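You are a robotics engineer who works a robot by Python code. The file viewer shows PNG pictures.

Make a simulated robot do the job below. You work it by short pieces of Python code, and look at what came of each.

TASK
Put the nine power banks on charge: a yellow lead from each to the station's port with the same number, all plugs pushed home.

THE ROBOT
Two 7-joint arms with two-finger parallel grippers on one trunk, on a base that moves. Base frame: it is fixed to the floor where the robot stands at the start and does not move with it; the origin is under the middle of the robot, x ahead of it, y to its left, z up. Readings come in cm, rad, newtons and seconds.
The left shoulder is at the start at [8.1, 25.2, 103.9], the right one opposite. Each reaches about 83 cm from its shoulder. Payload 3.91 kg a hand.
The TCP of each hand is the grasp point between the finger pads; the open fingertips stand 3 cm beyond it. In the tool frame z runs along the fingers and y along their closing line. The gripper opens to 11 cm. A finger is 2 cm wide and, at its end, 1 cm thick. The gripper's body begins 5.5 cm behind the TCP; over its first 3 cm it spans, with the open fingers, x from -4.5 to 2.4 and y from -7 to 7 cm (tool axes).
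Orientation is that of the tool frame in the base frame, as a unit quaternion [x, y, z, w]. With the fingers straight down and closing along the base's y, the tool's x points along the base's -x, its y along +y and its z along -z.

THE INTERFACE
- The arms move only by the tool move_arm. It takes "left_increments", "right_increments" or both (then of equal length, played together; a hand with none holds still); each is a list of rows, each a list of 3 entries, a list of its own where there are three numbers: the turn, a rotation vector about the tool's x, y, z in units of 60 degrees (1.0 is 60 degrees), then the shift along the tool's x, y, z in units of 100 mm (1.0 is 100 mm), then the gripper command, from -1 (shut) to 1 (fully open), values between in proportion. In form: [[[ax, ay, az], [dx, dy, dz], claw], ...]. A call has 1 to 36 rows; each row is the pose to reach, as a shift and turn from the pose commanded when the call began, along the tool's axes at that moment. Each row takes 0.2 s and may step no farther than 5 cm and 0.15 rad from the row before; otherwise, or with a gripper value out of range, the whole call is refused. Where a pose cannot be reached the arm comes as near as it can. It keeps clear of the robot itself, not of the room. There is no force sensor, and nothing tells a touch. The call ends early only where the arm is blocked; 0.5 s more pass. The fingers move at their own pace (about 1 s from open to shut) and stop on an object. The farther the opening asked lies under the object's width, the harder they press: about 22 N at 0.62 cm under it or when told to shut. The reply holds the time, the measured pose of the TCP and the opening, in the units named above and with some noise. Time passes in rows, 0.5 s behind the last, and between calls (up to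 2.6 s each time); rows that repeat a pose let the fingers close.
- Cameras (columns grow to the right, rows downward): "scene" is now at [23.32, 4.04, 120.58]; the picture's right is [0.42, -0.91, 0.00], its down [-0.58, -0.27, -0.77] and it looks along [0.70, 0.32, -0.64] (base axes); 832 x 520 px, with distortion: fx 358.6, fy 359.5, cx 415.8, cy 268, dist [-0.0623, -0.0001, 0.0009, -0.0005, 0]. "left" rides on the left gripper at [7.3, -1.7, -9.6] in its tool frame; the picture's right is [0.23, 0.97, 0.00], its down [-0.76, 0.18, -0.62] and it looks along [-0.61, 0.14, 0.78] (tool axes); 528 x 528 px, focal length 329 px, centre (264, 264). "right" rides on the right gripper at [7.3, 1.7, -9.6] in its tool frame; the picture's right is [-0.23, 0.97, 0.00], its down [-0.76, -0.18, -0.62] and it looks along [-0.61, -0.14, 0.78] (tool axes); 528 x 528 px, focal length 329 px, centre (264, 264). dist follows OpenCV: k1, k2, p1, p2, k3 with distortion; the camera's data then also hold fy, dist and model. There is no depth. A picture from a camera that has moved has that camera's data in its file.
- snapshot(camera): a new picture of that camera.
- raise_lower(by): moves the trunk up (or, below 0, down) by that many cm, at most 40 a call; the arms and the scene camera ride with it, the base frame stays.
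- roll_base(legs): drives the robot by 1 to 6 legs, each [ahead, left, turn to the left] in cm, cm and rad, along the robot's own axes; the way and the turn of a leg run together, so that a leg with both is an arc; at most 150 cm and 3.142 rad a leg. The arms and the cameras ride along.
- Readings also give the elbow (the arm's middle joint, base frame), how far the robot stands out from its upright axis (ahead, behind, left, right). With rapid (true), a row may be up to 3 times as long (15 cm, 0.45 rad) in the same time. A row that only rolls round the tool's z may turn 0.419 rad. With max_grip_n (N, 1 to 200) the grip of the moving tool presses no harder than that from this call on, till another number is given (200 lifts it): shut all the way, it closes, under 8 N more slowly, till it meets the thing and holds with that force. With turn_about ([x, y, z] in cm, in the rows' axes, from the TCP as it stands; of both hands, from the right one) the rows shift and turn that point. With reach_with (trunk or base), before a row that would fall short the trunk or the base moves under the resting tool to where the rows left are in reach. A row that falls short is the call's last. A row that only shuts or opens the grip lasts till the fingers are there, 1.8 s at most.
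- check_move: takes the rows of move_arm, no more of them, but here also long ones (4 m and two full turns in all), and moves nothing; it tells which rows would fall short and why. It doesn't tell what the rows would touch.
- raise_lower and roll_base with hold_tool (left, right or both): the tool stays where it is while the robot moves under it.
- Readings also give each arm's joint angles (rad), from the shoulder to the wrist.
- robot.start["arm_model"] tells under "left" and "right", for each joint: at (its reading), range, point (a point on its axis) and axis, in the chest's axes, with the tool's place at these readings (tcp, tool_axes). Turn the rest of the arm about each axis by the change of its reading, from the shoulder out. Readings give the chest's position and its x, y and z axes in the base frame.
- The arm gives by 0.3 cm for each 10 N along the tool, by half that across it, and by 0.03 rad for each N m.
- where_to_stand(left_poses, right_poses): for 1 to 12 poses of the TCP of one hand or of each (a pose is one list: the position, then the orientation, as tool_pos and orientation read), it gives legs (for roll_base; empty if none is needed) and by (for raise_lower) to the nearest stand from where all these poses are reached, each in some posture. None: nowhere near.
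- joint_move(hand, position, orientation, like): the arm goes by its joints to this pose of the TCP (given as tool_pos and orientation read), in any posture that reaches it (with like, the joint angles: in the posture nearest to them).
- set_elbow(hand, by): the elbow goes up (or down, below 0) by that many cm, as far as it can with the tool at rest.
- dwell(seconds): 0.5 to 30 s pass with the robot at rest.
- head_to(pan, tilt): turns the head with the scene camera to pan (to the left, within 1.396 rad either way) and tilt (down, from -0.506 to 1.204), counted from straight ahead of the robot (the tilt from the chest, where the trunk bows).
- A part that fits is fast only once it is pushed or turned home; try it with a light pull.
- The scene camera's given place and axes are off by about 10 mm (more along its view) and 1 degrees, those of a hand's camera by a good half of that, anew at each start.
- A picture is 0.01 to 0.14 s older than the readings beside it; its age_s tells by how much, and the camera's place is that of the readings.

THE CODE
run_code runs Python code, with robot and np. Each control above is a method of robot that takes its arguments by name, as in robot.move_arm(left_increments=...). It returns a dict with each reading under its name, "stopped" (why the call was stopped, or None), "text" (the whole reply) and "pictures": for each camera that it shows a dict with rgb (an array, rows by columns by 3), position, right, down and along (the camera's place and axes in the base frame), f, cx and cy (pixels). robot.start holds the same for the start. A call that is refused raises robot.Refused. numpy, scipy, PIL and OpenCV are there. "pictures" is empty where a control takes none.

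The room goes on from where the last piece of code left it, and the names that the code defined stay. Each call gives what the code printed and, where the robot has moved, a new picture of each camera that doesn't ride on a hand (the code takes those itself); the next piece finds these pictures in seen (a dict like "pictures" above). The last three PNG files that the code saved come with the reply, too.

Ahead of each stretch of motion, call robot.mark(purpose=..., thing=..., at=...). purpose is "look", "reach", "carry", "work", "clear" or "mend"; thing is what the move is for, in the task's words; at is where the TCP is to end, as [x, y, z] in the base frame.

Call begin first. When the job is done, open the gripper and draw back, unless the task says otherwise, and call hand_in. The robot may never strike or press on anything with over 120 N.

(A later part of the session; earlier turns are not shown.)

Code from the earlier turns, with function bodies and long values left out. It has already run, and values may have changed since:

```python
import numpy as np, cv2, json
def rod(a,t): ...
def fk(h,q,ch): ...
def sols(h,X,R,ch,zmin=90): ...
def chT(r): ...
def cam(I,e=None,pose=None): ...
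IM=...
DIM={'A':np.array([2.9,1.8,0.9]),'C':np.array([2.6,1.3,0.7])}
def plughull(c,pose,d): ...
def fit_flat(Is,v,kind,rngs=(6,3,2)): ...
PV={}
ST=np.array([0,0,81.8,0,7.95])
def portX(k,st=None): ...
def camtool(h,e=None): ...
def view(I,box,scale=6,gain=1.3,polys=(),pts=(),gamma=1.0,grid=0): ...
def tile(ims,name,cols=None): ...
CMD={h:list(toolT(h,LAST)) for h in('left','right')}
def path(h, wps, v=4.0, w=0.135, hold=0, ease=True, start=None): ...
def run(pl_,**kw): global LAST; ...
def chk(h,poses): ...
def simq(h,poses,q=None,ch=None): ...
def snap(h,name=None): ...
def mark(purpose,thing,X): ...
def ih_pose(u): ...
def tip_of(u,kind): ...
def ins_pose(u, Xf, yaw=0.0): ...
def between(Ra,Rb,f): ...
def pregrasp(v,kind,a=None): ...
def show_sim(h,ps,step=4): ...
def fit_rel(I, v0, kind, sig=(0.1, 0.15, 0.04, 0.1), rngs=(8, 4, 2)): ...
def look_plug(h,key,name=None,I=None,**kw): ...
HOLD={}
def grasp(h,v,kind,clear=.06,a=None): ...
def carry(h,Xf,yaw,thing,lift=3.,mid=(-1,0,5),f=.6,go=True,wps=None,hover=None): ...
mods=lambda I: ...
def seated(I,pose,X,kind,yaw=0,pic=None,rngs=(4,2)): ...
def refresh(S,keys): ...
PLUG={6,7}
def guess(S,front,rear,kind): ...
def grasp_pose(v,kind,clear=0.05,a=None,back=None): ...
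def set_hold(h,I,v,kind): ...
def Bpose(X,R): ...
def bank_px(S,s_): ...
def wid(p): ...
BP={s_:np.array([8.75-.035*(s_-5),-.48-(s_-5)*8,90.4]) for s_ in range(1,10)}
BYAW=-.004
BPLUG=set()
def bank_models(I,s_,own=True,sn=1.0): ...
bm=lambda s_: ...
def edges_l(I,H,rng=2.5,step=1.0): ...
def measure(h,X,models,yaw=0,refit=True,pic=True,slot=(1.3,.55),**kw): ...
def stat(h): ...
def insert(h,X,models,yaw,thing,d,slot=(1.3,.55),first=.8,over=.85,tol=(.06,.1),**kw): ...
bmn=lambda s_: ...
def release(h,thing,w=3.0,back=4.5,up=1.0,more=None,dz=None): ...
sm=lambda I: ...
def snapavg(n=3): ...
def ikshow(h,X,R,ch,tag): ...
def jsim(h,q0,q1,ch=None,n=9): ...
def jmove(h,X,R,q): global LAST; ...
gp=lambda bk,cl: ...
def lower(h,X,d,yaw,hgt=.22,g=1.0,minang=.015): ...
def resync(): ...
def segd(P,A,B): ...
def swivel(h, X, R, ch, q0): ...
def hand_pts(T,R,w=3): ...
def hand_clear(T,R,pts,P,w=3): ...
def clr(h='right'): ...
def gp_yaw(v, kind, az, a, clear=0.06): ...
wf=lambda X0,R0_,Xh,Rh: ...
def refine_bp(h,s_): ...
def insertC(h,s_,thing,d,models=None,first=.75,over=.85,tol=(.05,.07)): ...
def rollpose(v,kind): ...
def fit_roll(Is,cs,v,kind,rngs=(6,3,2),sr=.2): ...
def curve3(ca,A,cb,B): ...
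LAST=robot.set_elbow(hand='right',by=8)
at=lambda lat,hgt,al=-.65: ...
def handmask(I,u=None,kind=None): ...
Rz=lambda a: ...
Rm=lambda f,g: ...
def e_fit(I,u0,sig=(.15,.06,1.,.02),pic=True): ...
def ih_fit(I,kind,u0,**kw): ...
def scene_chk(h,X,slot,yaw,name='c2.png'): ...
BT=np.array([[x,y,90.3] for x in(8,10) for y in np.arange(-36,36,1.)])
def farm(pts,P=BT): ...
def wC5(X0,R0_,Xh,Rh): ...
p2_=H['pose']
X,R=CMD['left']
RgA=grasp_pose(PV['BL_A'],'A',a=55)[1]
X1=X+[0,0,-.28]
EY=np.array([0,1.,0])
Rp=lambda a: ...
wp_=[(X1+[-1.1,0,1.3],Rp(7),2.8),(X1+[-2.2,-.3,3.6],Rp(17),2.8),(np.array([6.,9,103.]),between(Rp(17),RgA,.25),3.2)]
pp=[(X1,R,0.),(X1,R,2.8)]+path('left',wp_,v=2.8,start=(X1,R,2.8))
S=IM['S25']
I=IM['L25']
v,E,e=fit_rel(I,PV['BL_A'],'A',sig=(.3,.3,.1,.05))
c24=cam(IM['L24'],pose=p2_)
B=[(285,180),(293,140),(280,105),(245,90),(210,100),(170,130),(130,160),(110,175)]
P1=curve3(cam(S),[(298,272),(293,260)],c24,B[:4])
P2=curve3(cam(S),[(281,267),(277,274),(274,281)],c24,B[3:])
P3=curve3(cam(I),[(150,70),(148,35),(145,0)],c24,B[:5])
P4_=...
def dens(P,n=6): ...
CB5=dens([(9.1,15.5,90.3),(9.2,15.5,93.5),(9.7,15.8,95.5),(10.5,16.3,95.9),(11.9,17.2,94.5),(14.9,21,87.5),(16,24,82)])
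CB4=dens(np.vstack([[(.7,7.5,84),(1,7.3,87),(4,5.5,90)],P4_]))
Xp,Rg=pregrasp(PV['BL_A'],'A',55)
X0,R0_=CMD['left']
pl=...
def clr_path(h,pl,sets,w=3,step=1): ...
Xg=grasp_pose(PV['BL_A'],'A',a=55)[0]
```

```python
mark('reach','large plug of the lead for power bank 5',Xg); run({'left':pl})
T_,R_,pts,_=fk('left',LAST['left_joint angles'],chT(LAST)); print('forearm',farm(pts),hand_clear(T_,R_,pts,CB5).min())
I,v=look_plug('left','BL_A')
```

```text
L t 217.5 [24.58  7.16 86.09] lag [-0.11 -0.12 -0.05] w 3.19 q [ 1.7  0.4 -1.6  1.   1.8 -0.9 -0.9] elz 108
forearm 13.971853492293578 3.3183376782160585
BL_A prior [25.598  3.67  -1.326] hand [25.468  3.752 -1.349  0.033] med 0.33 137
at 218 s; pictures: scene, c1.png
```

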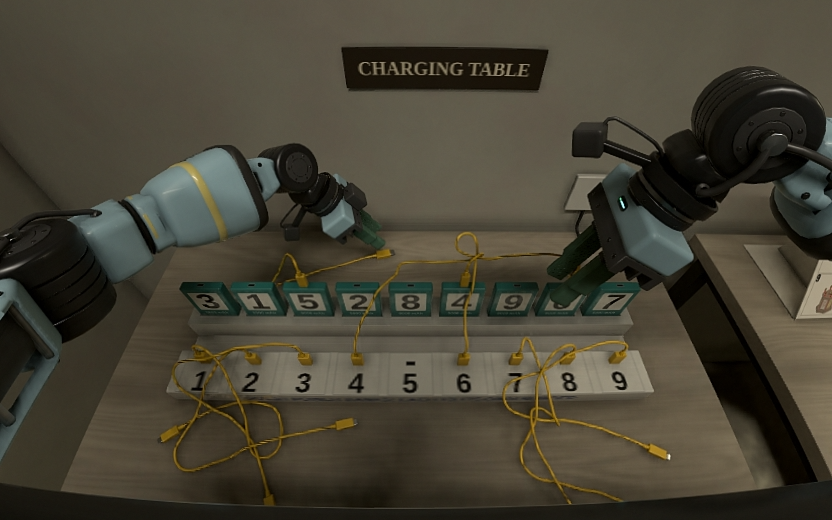

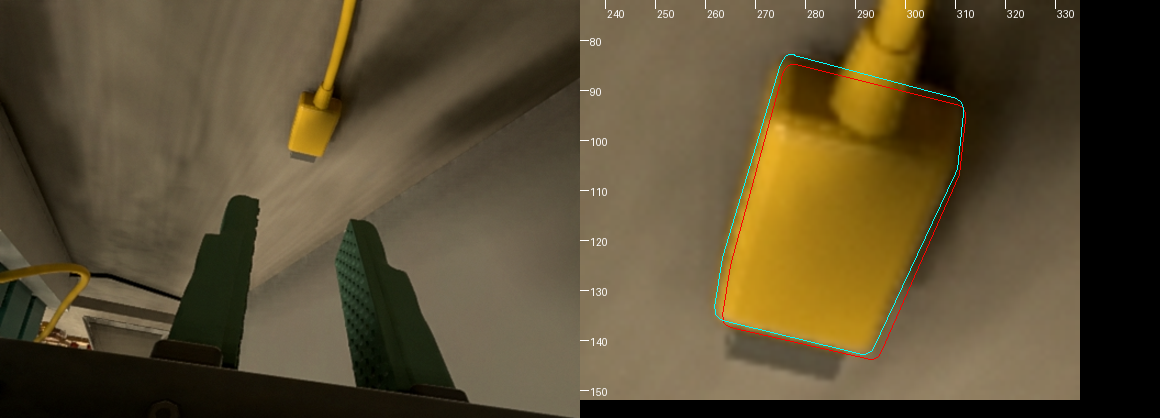

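```python
print(fit_roll([I],[cam(I)],np.r_[v[:3],0],'A'))
I=grasp('left',v,'A',a=55); T_,R_,pts,_=fk('left',LAST['left_joint angles'],chT(LAST)); print('forearm',farm(pts))
u=HOLD['left']['u']; Hh=plughull(camtool('left'),ih_pose(u),DIM['A']); m=Hh.mean(0)
tile([view(I,(0,0,528,380),1.2,1.3),view(I,(m[0]-40,m[1]-35,m[0]+40,m[1]+40),6,1.5,gamma=.8,polys=[(Hh,'cyan')])],'c1.png')
def tipw(P,R,kind,h='left'): return np.array(P,float)-R@tip_of(HOLD[h]['u'],kind)
def wA5(X0,R0_,Xh,Rh):
    b=lambda f:between(R0_,Rh,f)
    return [(X0+[0,0,4],R0_,None),(tipw((22,7.5,92),b(.12),'A'),b(.12),None),(tipw((12,10.5,96.5),b(.55),'A'),b(.55),None),(tipw((2,11.5,93.5),b(.85),'A'),b(.85),None),(tipw((-2.5,8.5,88.5),b(.97),'A'),b(.97),None),(tipw((-1.8,2.5,86),Rh,'A'),Rh,None)]
ps=carry('left',portX(5),ST[3],'',wps=wA5,go=False)
CB6=dens([(.7,-8.5,82),(.7,-8.5,85),(1.3,-8.6,88),(4,-9,90.3),(9,-9.8,91)]); CB3=dens([(.7,15.5,82),(.7,15.6,85),(.3,17.5,87),(-1,22,86.5)])
clr_path('left',ps,[BT,CB5,CB4,CB6,CB3],w=1.6,step=2)
```

```text
(array([25.461,  3.777, -1.349, -0.053]), np.float64(0.496330667303315))
L t 219.3 [24.82  6.79 81.22] lag [-0.03  0.01 -0.01] w 1.59 q [ 1.6  0.3 -1.5  0.9  1.9 -0.9 -1. ] elz 106
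in hand [ 3.325 -2.437 54.925  0.   ] lateral -0.03
forearm 10.120315065018264
rows 25 max err 0.0496 min margin 0.0 max dq 0.32 end q [ 1.88 -0.02 -2.18  2.15  0.44 -1.82 -0.78] el [ -1.  22. 112.] wr [-17.  -0.  98.] | left hand would fall short: row 19, 20, 21 (row 19: joint 4 at its end (1 is at the shoulder); short by 3.1 cm and 0.122 rad; another posture of the arm reaches the last pose; with reach_with the robot looks for a place from which the rows are in reach)
[24.9  6.8 82.6] [ 1.6  0.3 -1.4  0.9  1.8 -0.9 -0.9] elz 105 [np.float64(4.6), np.float64(1.5), np.float64(6.9), np.float64(19.5), np.float64(12.0)] maxx 30.1 minz 79.6
[24.3  7.7 89.1] [ 1.7  0.4 -1.4  1.1  1.6 -1.1 -0.8] elz 108 [np.float64(8.0), np.float64(4.7), np.float64(7.3), np.float64(20.1), np.float64(15.9)] maxx 29.4 minz 85.9
[21.8 10.8 94.7] [ 1.7  0.5 -1.3  1.4  1.6 -1.2 -0.8] elz 110 [np.float64(9.1), np.float64(5.1), np.float64(10.0), np.float64(21.3), np.float64(18.6)] maxx 26.5 minz 91.2
[19.2 11.5 97.4] [ 1.8  0.6 -1.4  1.5  1.5 -1.3 -0.8] elz 112 [np.float64(8.5), np.float64(5.2), np.float64(10.8), np.float64(21.6), np.float64(18.6)] maxx 23.9 minz 93.7
[16.7 11.8 99.3] [ 1.9  0.6 -1.5  1.7  1.4 -1.3 -0.8] elz 115 [np.float64(7.5), np.float64(5.8), np.float64(11.0), np.float64(22.1), np.float64(18.4)] maxx 21.4 minz 95.5
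[ 13.9  12.  100.5] [ 2.   0.7 -1.5  1.9  1.3 -1.4 -0.9] elz 117 [np.float64(7.0), np.float64(4.3), np.float64(11.0), np.float64(22.1), np.float64(16.8)] maxx 18.9 minz 96.7
[ 10.8  12.1 101. ] [ 2.   0.7 -1.6  2.1  1.2 -1.4 -0.9] elz 118 [np.float64(6.9), np.float64(2.9), np.float64(10.9), np.float64(21.4), np.float64(14.9)] maxx 15.5 minz 97.0
[  6.8  12.1 100.4] [ 2.1  0.7 -1.7  2.3  1.  -1.5 -0.9] elz 119 [np.float64(6.5), np.float64(2.9), np.float64(9.5), np.float64(20.6), np.float64(12.3)] maxx 10.7 minz 96.6
[ 2.5 12.  99. ] [ 2.1  0.6 -1.8  2.4  0.8 -1.6 -0.8] elz 120 [np.float64(7.2), np.float64(5.6), np.float64(7.8), np.float64(19.6), np.float64(9.7)] maxx 6.0 minz 95.4
[-2.2 11.4 96.4] [ 2.4  0.2 -2.3  2.5  0.7 -1.5 -0.5] elz 128 [np.float64(8.7), np.float64(9.1), np.float64(6.6), np.float64(18.6), np.float64(7.7)] maxx 1.1 minz 93.3
[-5.   7.5 92. ] [ 2.2  0.  -2.3  2.5  0.6 -1.8 -0.4] elz 122 [np.float64(10.0), np.float64(12.6), np.float64(4.9), np.float64(14.5), np.float64(8.3)] maxx -2.0 minz 89.3
[-4.   1.4 89.1] [ 2.  -0.1 -2.2  2.3  0.6 -1.8 -0.6] elz 117 [np.float64(9.2), np.float64(15.7), np.float64(4.2), np.float64(8.0), np.float64(12.4)] maxx -0.9 minz 86.5
[-1.9 -0.4 86.9] [ 1.9 -0.  -2.2  2.1  0.4 -1.8 -0.8] elz 112 [np.float64(8.1), np.float64(13.5), np.float64(5.3), np.float64(5.8), np.float64(13.6)] maxx 1.1 minz 84.4
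at 219 s; pictures: scene, c1.png
```

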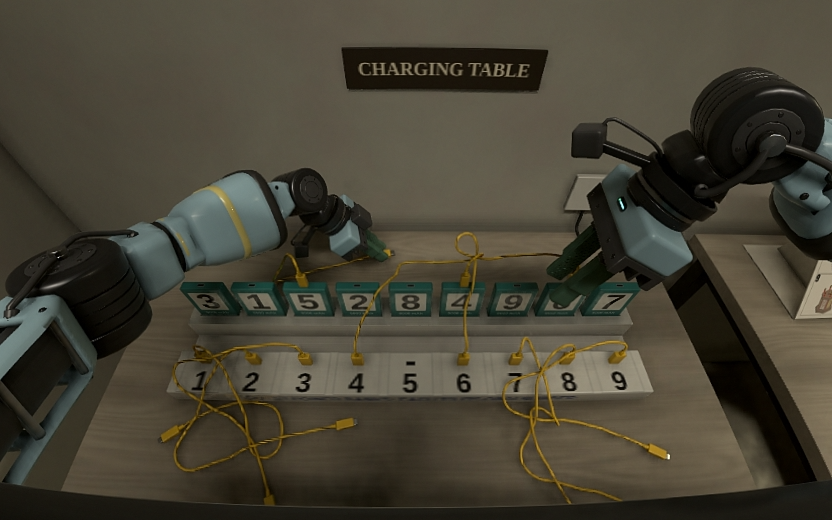

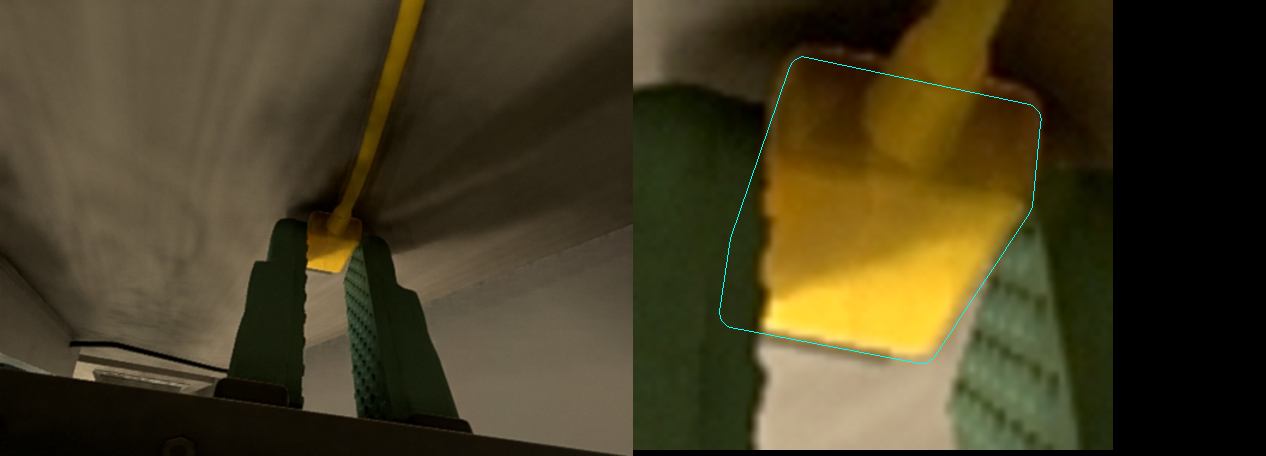

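```python
def wA5(X0,R0_,Xh,Rh):
    b=lambda f:between(R0_,Rh,f)
    return [(X0+[0,0,4],R0_,None),(tipw((22,7.5,92),b(.1),'A'),b(.1),None),(tipw((12,10.5,97),b(.42),'A'),b(.42),None),(tipw((2.5,11.3,94),b(.6),'A'),b(.6),None),(tipw((-1.5,8.3,89),b(.72),'A'),b(.72),None),(tipw((-1.,2.5,86),b(.92),'A'),b(.92),None)]
ps=carry('left',portX(5),ST[3],'',wps=wA5,go=False)
clr_path('left',ps,[BT,CB5,CB4,CB6,CB3],w=1.6,step=2)
```

```text
rows 23 max err 0.0 min margin 0.02 max dq 0.14 end q [ 1.89 -0.02 -2.18  2.15  0.44 -1.82 -0.78] el [ -1.  22. 112.] wr [-17.  -0.  98.] | every row is in reach
[24.9  6.8 82.6] [ 1.6  0.3 -1.4  0.9  1.8 -0.9 -0.9] elz 105 [np.float64(4.6), np.float64(1.5), np.float64(6.9), np.float64(19.5), np.float64(11.9)] maxx 30.1 minz 79.6
[24.3  7.7 88.8] [ 1.7  0.4 -1.3  1.1  1.6 -1.1 -0.8] elz 107 [np.float64(7.9), np.float64(4.5), np.float64(7.2), np.float64(20.0), np.float64(15.7)] maxx 29.4 minz 85.7
[21.9 10.7 94.3] [ 1.7  0.5 -1.3  1.3  1.6 -1.2 -0.8] elz 110 [np.float64(8.9), np.float64(5.0), np.float64(9.8), np.float64(21.2), np.float64(18.5)] maxx 26.7 minz 90.9
[18.8 11.9 97.9] [ 1.8  0.6 -1.4  1.6  1.5 -1.3 -0.8] elz 112 [np.float64(8.3), np.float64(5.4), np.float64(11.0), np.float64(21.7), np.float64(18.6)] maxx 23.6 minz 94.2
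[ 15.4  12.5 100.2] [ 1.9  0.7 -1.4  1.8  1.4 -1.3 -0.8] elz 115 [np.float64(7.6), np.float64(4.9), np.float64(11.1), np.float64(22.5), np.float64(17.6)] maxx 20.0 minz 96.4
[ 11.5  12.7 101.2] [ 2.   0.7 -1.5  2.   1.3 -1.4 -0.8] elz 117 [np.float64(7.3), np.float64(2.8), np.float64(11.1), np.float64(22.3), np.float64(15.3)] maxx 16.5 minz 97.5
[  5.5  12.7 100.2] [ 2.   0.7 -1.6  2.2  1.2 -1.4 -0.7] elz 118 [np.float64(6.8), np.float64(4.0), np.float64(9.7), np.float64(21.1), np.float64(11.3)] maxx 10.4 minz 96.3
[-0.1 12.3 97.5] [ 2.1  0.7 -1.8  2.5  1.  -1.5 -0.6] elz 119 [np.float64(7.4), np.float64(7.6), np.float64(7.1), np.float64(19.6), np.float64(7.9)] maxx 4.2 minz 93.6
[-3.1  8.9 93.3] [ 2.1  0.4 -2.   2.5  0.8 -1.6 -0.5] elz 118 [np.float64(7.9), np.float64(11.3), np.float64(4.2), np.float64(15.6), np.float64(7.3)] maxx 0.5 minz 89.6
[-3.3  5.4 91.6] [ 2.1  0.2 -2.1  2.4  0.7 -1.7 -0.5] elz 119 [np.float64(8.0), np.float64(12.7), np.float64(3.3), np.float64(12.0), np.float64(9.1)] maxx 0.1 minz 88.3
[-3.1  1.6 89.3] [ 2.  -0.  -2.2  2.3  0.6 -1.8 -0.6] elz 117 [np.float64(8.2), np.float64(15.0), np.float64(3.5), np.float64(8.1), np.float64(12.0)] maxx 0.0 minz 86.5
[-1.9 -0.4 86.9] [ 1.9 -0.  -2.2  2.1  0.4 -1.8 -0.8] elz 112 [np.float64(8.1), np.float64(13.5), np.float64(5.3), np.float64(5.8), np.float64(13.6)] maxx 1.1 minz 84.4
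at 219 s; pictures: scene
```

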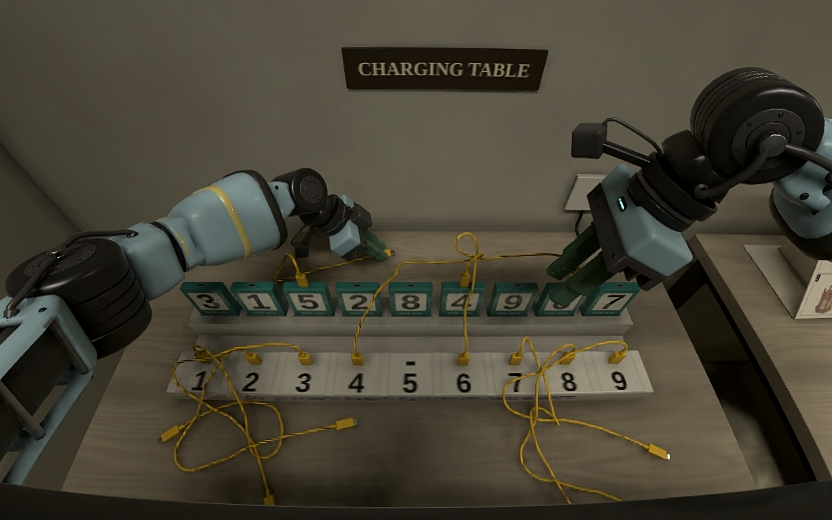

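```python
def wA5(X0,R0_,Xh,Rh):
    b=lambda f:between(R0_,Rh,f)
    return [(X0+[0,0,4],R0_,None),(tipw((22,7.5,92),b(.1),'A'),b(.1),None),(tipw((12,10.5,97),b(.42),'A'),b(.42),None),(tipw((3,11.3,94),b(.57),'A'),b(.57),None),(tipw((-1.1,8.3,89.3),b(.69),'A'),b(.69),None),(tipw((-.8,2.5,86),b(.9),'A'),b(.9),None)]
ps=carry('left',portX(5),ST[3],'',wps=wA5,go=False)
if 'every row' in chk('left',ps):
    carry('left',portX(5),ST[3],'large plug of the lead for power bank 5',wps=wA5)
    d=measure('left',portX(5),sm,ST[3],st=.2,rngs=(7,2.5,1.5))
```

```text
rows 23 max err 0.0 min margin 0.04 max dq 0.14 end q [ 1.88 -0.02 -2.17  2.15  0.44 -1.83 -0.78] el [ -1.  22. 112.] wr [-17.  -0.  98.] | every row is in reach
rows 23 max err 0.0 min margin 0.04 max dq 0.14 end q [ 1.88 -0.02 -2.17  2.15  0.44 -1.83 -0.78] el [ -1.  22. 112.] wr [-17.  -0.  98.] | every row is in reach
L t 224.5 [-1.88 -0.56 87.01] lag [ 0.05 -0.11  0.07] w 1.59 q [ 2.  -0.1 -2.3  2.2  0.6 -1.7 -0.6] elz 117
  TIP-PORT [ 0.123 -0.018  1.649] axis [-0.002  0.   ] yaw -0.0 | du [ 0.03 -0.1  -0.06 -0.01] e0.35 n102 | corr [-0.12  0.08  0.11] 0.23 [22, 83, 24, 31, 78]
at 224 s; pictures: scene, c1.png
```

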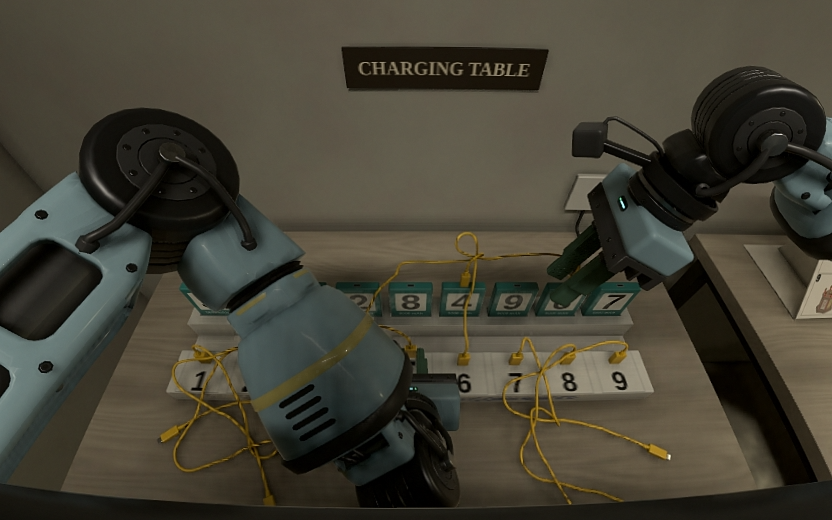

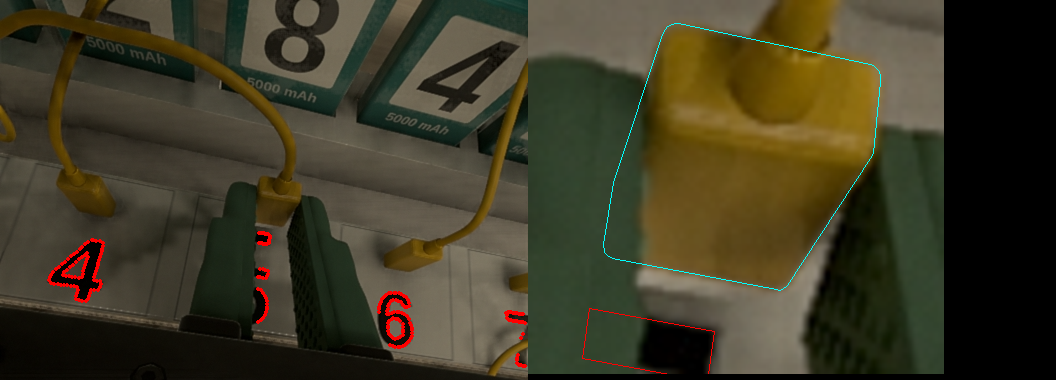

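```python
H=HOLD['left']; ims=[]
for k in(4,6):
    x,im=seated(H['Il'],H['pose'],portX(k),'A',ST[3]); print(k,x); ims.append(im)
tile(ims,'c2.png')
ok=insert('left',portX(5),sm,ST[3],'large plug of the lead for power bank 5, into port 5',d); print(ok)
```

```text
4 [ 0.013  0.045 -0.024]
6 [ 0.012 -0.013 -0.016]
L t 225.7 [-2.02 -0.45 85.46] lag [ 0.06 -0.   -0.04] w 1.59 q [ 2.  -0.1 -2.3  2.1  0.5 -1.7 -0.6] elz 115
  TIP-PORT [ 0.035 -0.069  0.083] axis [0.    0.001] yaw 0.001 | du [ 0.06 -0.11 -0.13 -0.01] e0.33 n98 | corr [-0.08 -0.08  0.11] 0.26 [13, 83, 25, 90]
L t 226.8 [-2.09 -0.4  84.89] lag [0.02 0.02 0.26] w 1.59 q [ 2.  -0.2 -2.3  2.1  0.5 -1.7 -0.6] elz 115
  TIP-PORT [ 0.021  0.003 -0.432] axis [ 0.011 -0.001] yaw 0.002 | du [ 0.06 -0.11 -0.19 -0.01] e0.44 n84 | corr [-0.07 -0.06  0.14] 0.27 [0, 83, 31, 90]
L t 227.7 [-2.17 -0.48 84.46] lag [-0.06 -0.07  0.78] w 1.59 q [ 2.  -0.2 -2.3  2.1  0.5 -1.7 -0.6] elz 114
  TIP-PORT [ 0.032  0.002 -0.896] axis [ 0.027 -0.002] yaw 0.002 | du [ 0.02 -0.06  0.66 -0.01] e0.58 n102 | corr [-0.04  0.03  0.06] 0.31 [0, 83, 36, 90]
lag 0.84
L t 228.6 [-2.09 -0.53 84.57] lag [ 0.02 -0.12 -0.05] w 1.59 q [ 2.  -0.1 -2.3  2.1  0.5 -1.7 -0.6] elz 114
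  TIP-PORT [ 0.014 -0.003 -0.904] axis [-0.  0.] yaw 0.001 | du [ 0.02 -0.06  0.57 -0.01] e0.53 n100 | corr [-0.03  0.07  0.02] 0.3 [0, 83, 36, 90]
HOME -0.896 -0.904
True
at 229 s; pictures: scene, c2.png, c1.png
```

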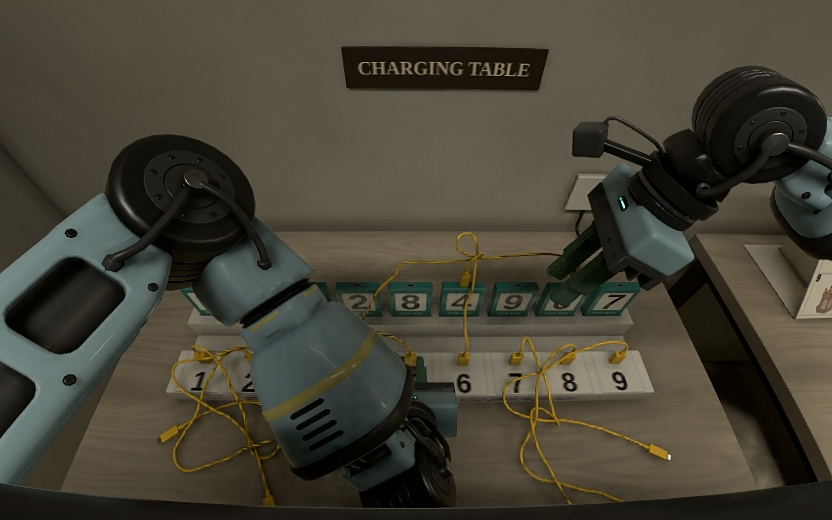

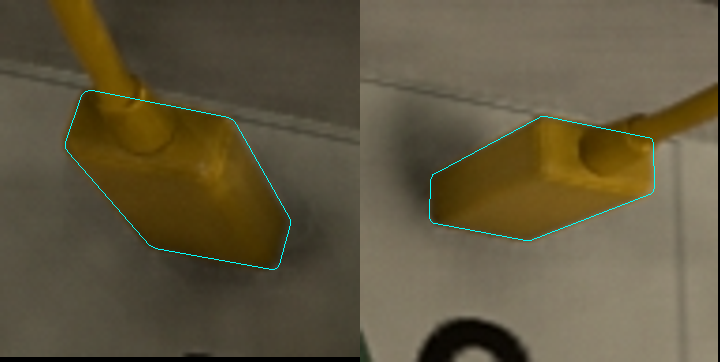

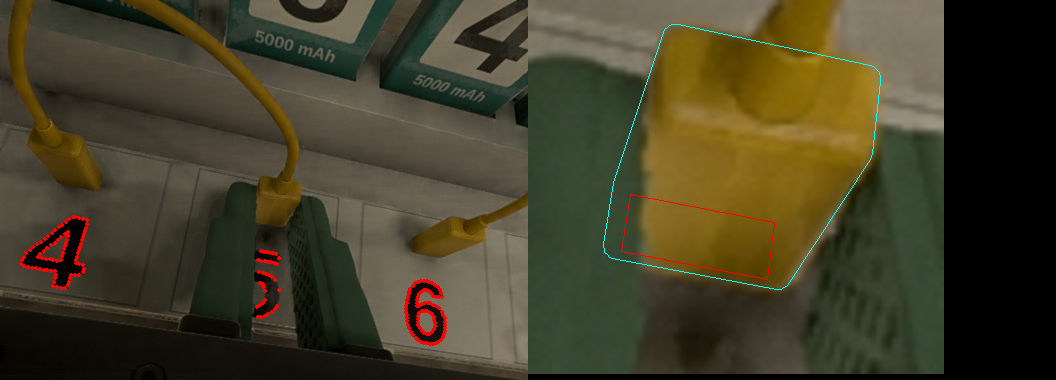

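```python
PLUG.add(5); S6=IM['S6']; ch=chT(LAST); ch0=chT(S6.r); print(ch[0],ch0[0])
for k,fr,re in(('Lc_C',(264,360),(262,342)),):
    v=guess(S6,fr,re,'C'); v2,Es,e=fit_flat([S6],v,'C',(4,2,2)); print(k,v,v2,round(e,2)); PV[k]=v2
jobs=[('right','Rb_C',7),('right','Ra_C',9),('right','Rc_C',5),('left','La_C',2),('left','Lc_C',1),('left','Lb_C',4)]
for nm,c_ in(('back12',(ch[0]-[12,0,0],ch[1])),('back18',(ch[0]-[18,0,0],ch[1])),('old',ch0)):
    print(nm)
    for h,k,s_ in jobs:
        o=[]
        for X,R in(grasp_pose(PV[k],'C',a=55),ins_pose(np.array([3.15,-2.42,55,0]),BP[s_],BYAW)):
            o.append(' '.join('%s%.2f(j7 %.1f el%d)'%('+' if q[5]>0 else '-',m_,q[6],el[2]) for m_,q,el in sols(h,X,R,c_,zmin=92)))
        print('  ',k,' || '.join(o))
```

```text
[-36.076  -0.209 117.6  ] [-53.616  -0.271 105.3  ]
Lc_C [-19.329  17.769  -2.798] [-19.309  17.792  -2.764] 0.37
back12
   Rb_C +0.33(j7 0.0 el112) || +0.07(j7 1.7 el114) -0.53(j7 -1.6 el109)
   Ra_C +0.38(j7 0.7 el109) -0.38(j7 -2.4 el109) || +0.10(j7 1.0 el103) -0.51(j7 -1.8 el111)
   Rc_C +0.26(j7 0.0 el111) -0.00(j7 -3.0 el116) -0.00(j7 3.0 el103) || +0.29(j7 2.0 el118) -0.56(j7 -1.5 el108) -0.58(j7 -1.5 el110)
   La_C +0.33(j7 0.0 el111) || +0.04(j7 1.5 el110) -0.49(j7 -1.7 el110)
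   Lc_C +0.61(j7 1.3 el106) -0.56(j7 -1.8 el105) || +0.10(j7 1.0 el103) -0.52(j7 -1.8 el111)
   Lb_C +0.00(j7 -2.7 el120) -0.58(j7 -0.3 el104) || +0.18(j7 1.9 el117) -0.63(j7 -1.5 el109)
back18
   Rb_C +0.34(j7 -0.1 el111) -0.04(j7 3.0 el107) || +0.14(j7 1.6 el114) -0.77(j7 -1.7 el109)
   Ra_C +0.38(j7 0.6 el110) -0.36(j7 -2.6 el110) || +0.17(j7 1.1 el107) -0.75(j7 -1.9 el111)
   Rc_C +0.30(j7 -0.1 el111) -0.06(j7 2.9 el105) || +0.32(j7 1.8 el117) -0.59(j7 -1.6 el107)
   La_C +0.34(j7 -0.2 el111) -0.04(j7 3.0 el108) || +0.12(j7 1.4 el111) -0.73(j7 -1.8 el110)
   Lc_C +0.56(j7 1.2 el107) -0.51(j7 -2.0 el106) || +0.17(j7 1.1 el107) -0.75(j7 -1.9 el111)
   Lb_C +0.49(j7 2.5 el93) -0.80(j7 -0.5 el104) || +0.22(j7 1.8 el116) -0.79(j7 -1.6 el109)
old
   Rb_C +0.21(j7 -0.1 el107) -0.00(j7 3.0 el103) || +0.40(j7 1.4 el106) -0.67(j7 -1.8 el103)
   Ra_C +0.28(j7 0.6 el107) -0.25(j7 -2.5 el105) || +0.47(j7 1.0 el103) -0.65(j7 -2.1 el103)
   Rc_C +0.15(j7 -0.1 el106) -0.00(j7 3.0 el102) || +0.50(j7 1.6 el110) -0.62(j7 -1.7 el105)
   La_C +0.21(j7 -0.1 el107) -0.00(j7 3.0 el102) || +0.41(j7 1.2 el104) -0.64(j7 -1.9 el103)
   Lc_C +0.46(j7 1.3 el102) -0.40(j7 -1.8 el100) || +0.48(j7 1.0 el103) -0.67(j7 -2.1 el103)
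   Lb_C +0.20(j7 2.8 el95) -0.63(j7 -0.3 el96) || +0.44(j7 1.5 el108) -0.68(j7 -1.7 el104)
at 229 s; pictures: none, as the robot has not moved
```

```python
for nm,c_ in(('back22',(ch[0]-[22,0,0],ch[1])),('back26',(ch[0]-[26,0,0],ch[1])),('back30',(ch[0]-[30,0,0],ch[1]))):
    print(nm)
    for h,k,s_ in jobs:
        o=[]
        for X,R in(grasp_pose(PV[k],'C',a=55),ins_pose(np.array([3.15,-2.42,55,0]),BP[s_],BYAW)):
            o.append(' '.join('%s%.2f(j4 %.1f j6 %.1f el%d)'%('+' if q[5]>0 else '-',m_,q[3],q[5],el[2]) for m_,q,el in sols(h,X,R,c_,zmin=92) if m_>.05))
        print('  ',k,' || '.join(o))
print(LAST['stands out'])
S=IM['S25']; tile([view(S6,(140,180,380,380),4,1.5),view(S,(140,320,380,520),4,1.5)],'c1.png'); tile([view(IM['E1'],(50,0,290,240),4,1.2),view(IM['S20'],(470,320,710,520),4,1.5)],'c2.png')
```

```text
back22
   Rb_C +0.35(j4 1.3 j6 1.7 el111) -0.15(j4 1.3 j6 -1.8 el108) || +0.19(j4 1.6 j6 1.0 el114) -0.94(j4 1.6 j6 -1.1 el108)
   Ra_C +0.37(j4 1.8 j6 1.6 el111) -0.34(j4 1.8 j6 -1.7 el110) || +0.23(j4 1.6 j6 0.8 el109) -0.92(j4 1.6 j6 -0.7 el111) -0.14(j4 1.6 j6 -1.2 el92)
   Rc_C +0.32(j4 1.9 j6 1.7 el111) -0.12(j4 1.9 j6 -1.9 el106) || +0.35(j4 1.3 j6 1.0 el116) -0.54(j4 1.3 j6 -1.2 el108)
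   La_C +0.33(j4 1.1 j6 1.7 el110) -0.17(j4 1.1 j6 -1.8 el108) || +0.18(j4 1.6 j6 0.9 el111) -0.91(j4 1.6 j6 -0.9 el110) -0.07(j4 1.6 j6 -1.2 el92)
   Lc_C +0.52(j4 1.4 j6 1.5 el107) -0.46(j4 1.4 j6 -1.5 el106) || +0.24(j4 1.6 j6 0.8 el109) -0.93(j4 1.6 j6 -0.8 el110) -0.14(j4 1.6 j6 -1.2 el92)
   Lb_C +0.54(j4 1.5 j6 1.2 el95) -0.97(j4 1.5 j6 -0.8 el103) || +0.27(j4 1.5 j6 1.0 el115) -0.76(j4 1.5 j6 -1.1 el108)
back26
   Rb_C +0.35(j4 1.1 j6 1.7 el110) -0.27(j4 1.1 j6 -1.7 el108) || +0.26(j4 1.4 j6 0.9 el114) -0.88(j4 1.4 j6 -0.9 el109)
   Ra_C +0.36(j4 1.6 j6 1.6 el111) -0.24(j4 1.6 j6 -1.7 el110) || +0.32(j4 1.4 j6 0.7 el110) -0.96(j4 1.4 j6 -0.7 el110) -0.14(j4 1.4 j6 -1.1 el95)
   Rc_C +0.35(j4 1.7 j6 1.7 el111) -0.19(j4 1.7 j6 -1.8 el107) || +0.41(j4 1.1 j6 0.9 el114) -0.46(j4 1.1 j6 -1.0 el108)
   La_C +0.32(j4 0.8 j6 1.7 el109) -0.28(j4 0.8 j6 -1.7 el108) || +0.25(j4 1.4 j6 0.8 el112) -1.03(j4 1.4 j6 -0.8 el109) -0.06(j4 1.4 j6 -1.1 el94)
   Lc_C +0.47(j4 1.1 j6 1.5 el108) -0.40(j4 1.1 j6 -1.6 el106) || +0.32(j4 1.4 j6 0.7 el110) -0.96(j4 1.4 j6 -0.7 el110) -0.14(j4 1.4 j6 -1.1 el95)
   Lb_C +0.63(j4 1.3 j6 1.1 el98) -0.97(j4 1.3 j6 -0.9 el103) || +0.33(j4 1.3 j6 0.9 el115) -0.68(j4 1.3 j6 -1.0 el108)
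back30
   Rb_C +0.35(j4 0.8 j6 1.7 el109) -0.30(j4 0.8 j6 -1.7 el107) || +0.36(j4 1.1 j6 0.7 el113) -0.78(j4 1.1 j6 -0.8 el109)
   Ra_C +0.34(j4 1.4 j6 1.7 el111) -0.12(j4 1.4 j6 -1.7 el110) || +0.45(j4 1.2 j6 0.6 el111) -0.87(j4 1.2 j6 -0.6 el111) -0.15(j4 1.2 j6 -1.0 el99)
   Rc_C +0.37(j4 1.6 j6 1.6 el111) -0.24(j4 1.6 j6 -1.8 el108) || +0.31(j4 0.7 j6 0.8 el112) -0.34(j4 0.7 j6 -0.9 el109)
   La_C  || +0.36(j4 1.2 j6 0.7 el112) -0.94(j4 1.2 j6 -0.7 el109) -0.06(j4 1.2 j6 -0.9 el98)
   Lc_C +0.39(j4 0.8 j6 1.6 el107) -0.33(j4 0.8 j6 -1.7 el106) || +0.45(j4 1.2 j6 0.6 el111) -0.87(j4 1.2 j6 -0.6 el111) -0.15(j4 1.2 j6 -1.0 el99)
   Lb_C +0.79(j4 1.1 j6 0.8 el106) -0.86(j4 1.1 j6 -1.0 el102) || +0.42(j4 1.0 j6 0.8 el114) -0.58(j4 1.0 j6 -0.9 el109)
[47.0, 28.0, 31.4, 58.5]
at 229 s; pictures: c1.png, c2.png
```

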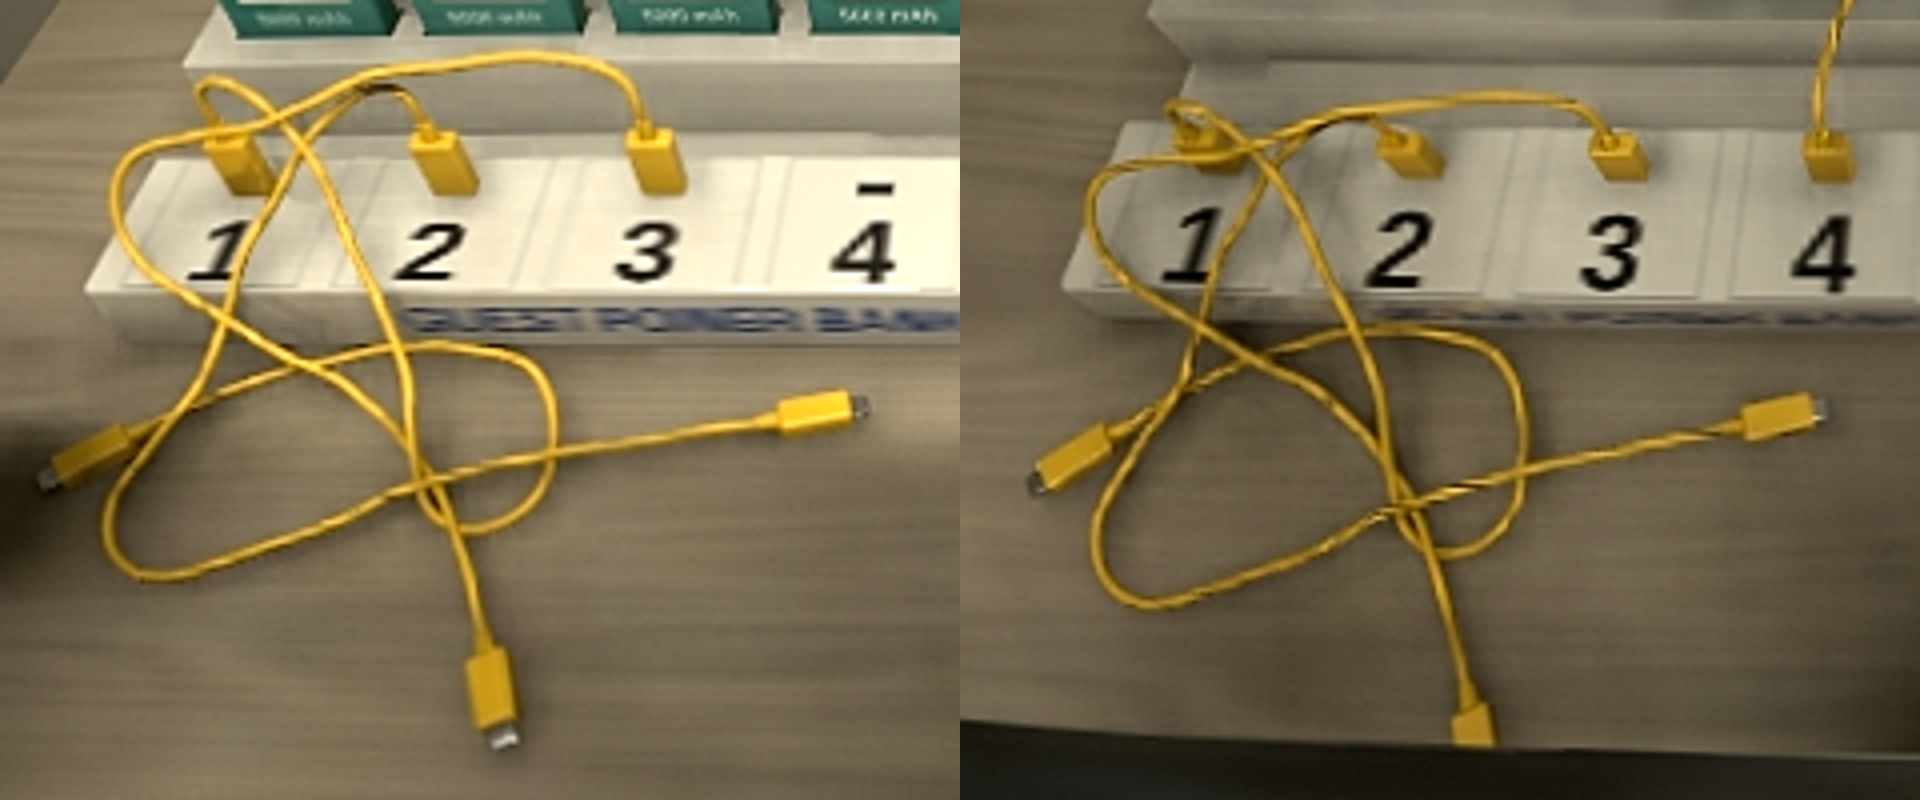

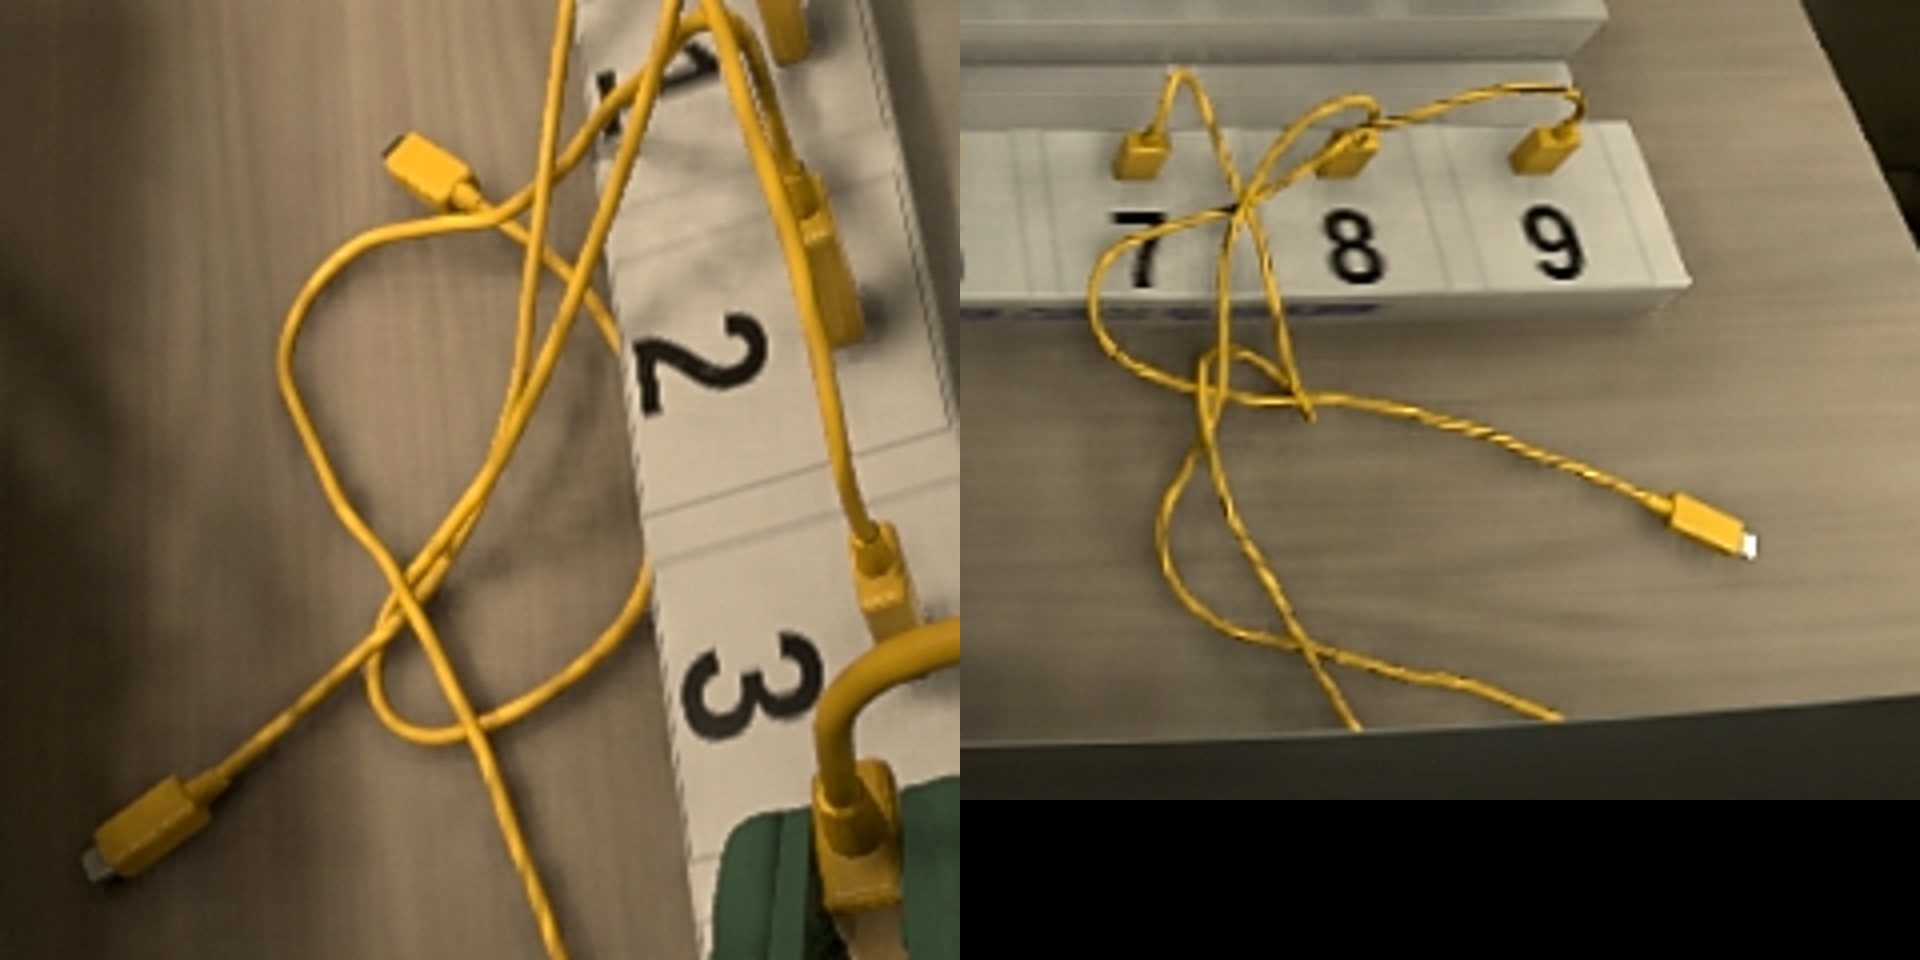

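```python
X,R=CMD['left']; RgB=grasp_pose(PV['Lb_C'],'C',a=55)[1]
more=[(np.array([-3.5,4,97.]),between(R,RgB,.4),2.8)]
wp_=[(X-2.2*R[:,2]+[0,0,.2],R,3.),(X-3.8*R[:,2]+[0,0,1.],R,3.)]+more
pp=path('left',wp_,v=2.8,start=(X,R,3.)); show_sim('left',pp)
CB5b=dens([(.7,-.5,84),(.8,-.3,86.5),(1.5,2,88.5),(2.5,7,89),(4,11,88)])
clr_path('left',pp,[BT,CB4,CB5b])
```

```text
rows 10 max err 0.0 min margin 0.12 max dq 0.17 end q [ 2.19  0.31 -1.86  2.38  1.07 -1.5  -0.25] el [ -2.  32. 123.] wr [-13.   5. 114.] | every row is in reach
[-3.  -0.4 85.2] [ 1.9 -0.  -2.2  2.1  0.4 -1.8 -0.7] elz 111 [np.float64(9.9), np.float64(4.9), np.float64(0.7)] maxx 0.0 minz 82.7
[-4.7 -0.4 86.9] [ 1.9 -0.1 -2.2  2.2  0.5 -1.9 -0.7] elz 112 [np.float64(10.6), np.float64(5.4), np.float64(2.5)] maxx -1.7 minz 84.4
[-5.2 -0.3 89.3] [ 2.  -0.1 -2.2  2.2  0.7 -1.8 -0.5] elz 117 [np.float64(10.2), np.float64(5.8), np.float64(3.5)] maxx -2.1 minz 86.5
[-5.2 -0.  91.2] [ 2.1 -0.1 -2.1  2.3  0.8 -1.7 -0.4] elz 120 [np.float64(9.9), np.float64(6.1), np.float64(4.2)] maxx -1.9 minz 88.1
[-5.1  0.4 92.8] [ 2.2 -0.1 -2.1  2.3  0.9 -1.7 -0.3] elz 122 [np.float64(9.8), np.float64(6.5), np.float64(4.9)] maxx -1.7 minz 89.5
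[-4.9  1.1 94.3] [ 2.2  0.  -2.   2.3  0.9 -1.6 -0.3] elz 123 [np.float64(9.8), np.float64(7.0), np.float64(5.7)] maxx -1.4 minz 90.8
[-4.6  1.9 95.6] [ 2.2  0.1 -2.   2.4  1.  -1.6 -0.3] elz 124 [np.float64(9.9), np.float64(7.4), np.float64(6.3)] maxx -1.1 minz 91.8
[-4.2  2.9 96.5] [ 2.2  0.2 -1.9  2.4  1.  -1.5 -0.2] elz 124 [np.float64(9.8), np.float64(7.6), np.float64(6.8)] maxx -0.2 minz 92.6
[-3.7  3.7 96.9] [ 2.2  0.3 -1.9  2.4  1.1 -1.5 -0.2] elz 123 [np.float64(9.5), np.float64(7.3), np.float64(6.9)] maxx 0.6 minz 93.0
[-3.5  4.  97. ] [ 2.2  0.3 -1.9  2.4  1.1 -1.5 -0.2] elz 123 [np.float64(9.4), np.float64(7.2), np.float64(6.9)] maxx 1.0 minz 93.1
at 229 s; pictures: scene
```

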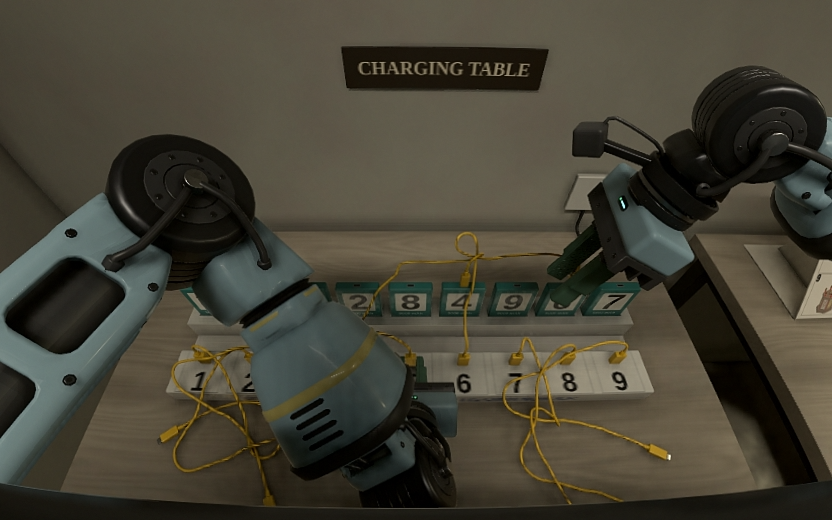

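```python
release('left','large plug of the lead for power bank 5',back=3.8,more=more)
I=snap('left','L26')
mark('reach','small plug of the lead for power bank 2',grasp_pose(PV['Lb_C'],'C',a=55)[0])
LAST=robot.roll_base(legs=[[-23,0,0]]); resync()
S=snapavg(); IM['S27']=S; tile([view(I,(0,0,528,380),2,1.2,grid=50)],'c2.png'); tile([view(S,(200,130,640,400),4,1.3,grid=20)],'c1.png')
```

```text
L t 231.4 [-3.45  4.02 96.89] lag [ 0.05  0.02 -0.11] w 2.88 q [ 2.   0.3 -1.7  2.4  1.  -1.6 -0.3] elz 118
L t 233.0 [-27.14   4.14  97.14] lag [0. 0. 0.] w 2.88 q [ 2.   0.3 -1.7  2.4  1.  -1.6 -0.3] elz 118
R t 233.0 [-22.51 -17.78 104.16] lag [0. 0. 0.] w 2.82 q [ 1.9  1.  -1.3  2.1 -1.3  1.4 -0.2] elz 116
chest [-59.7  -0.3 117.9] 23.2 base [-63.   -0.2   0. ] 0.0032925082463176603 [-43.0, 8.4] [46.6, 28.0, 40.7, 58.5] None
at 233 s; pictures: scene, c2.png, c1.png
```

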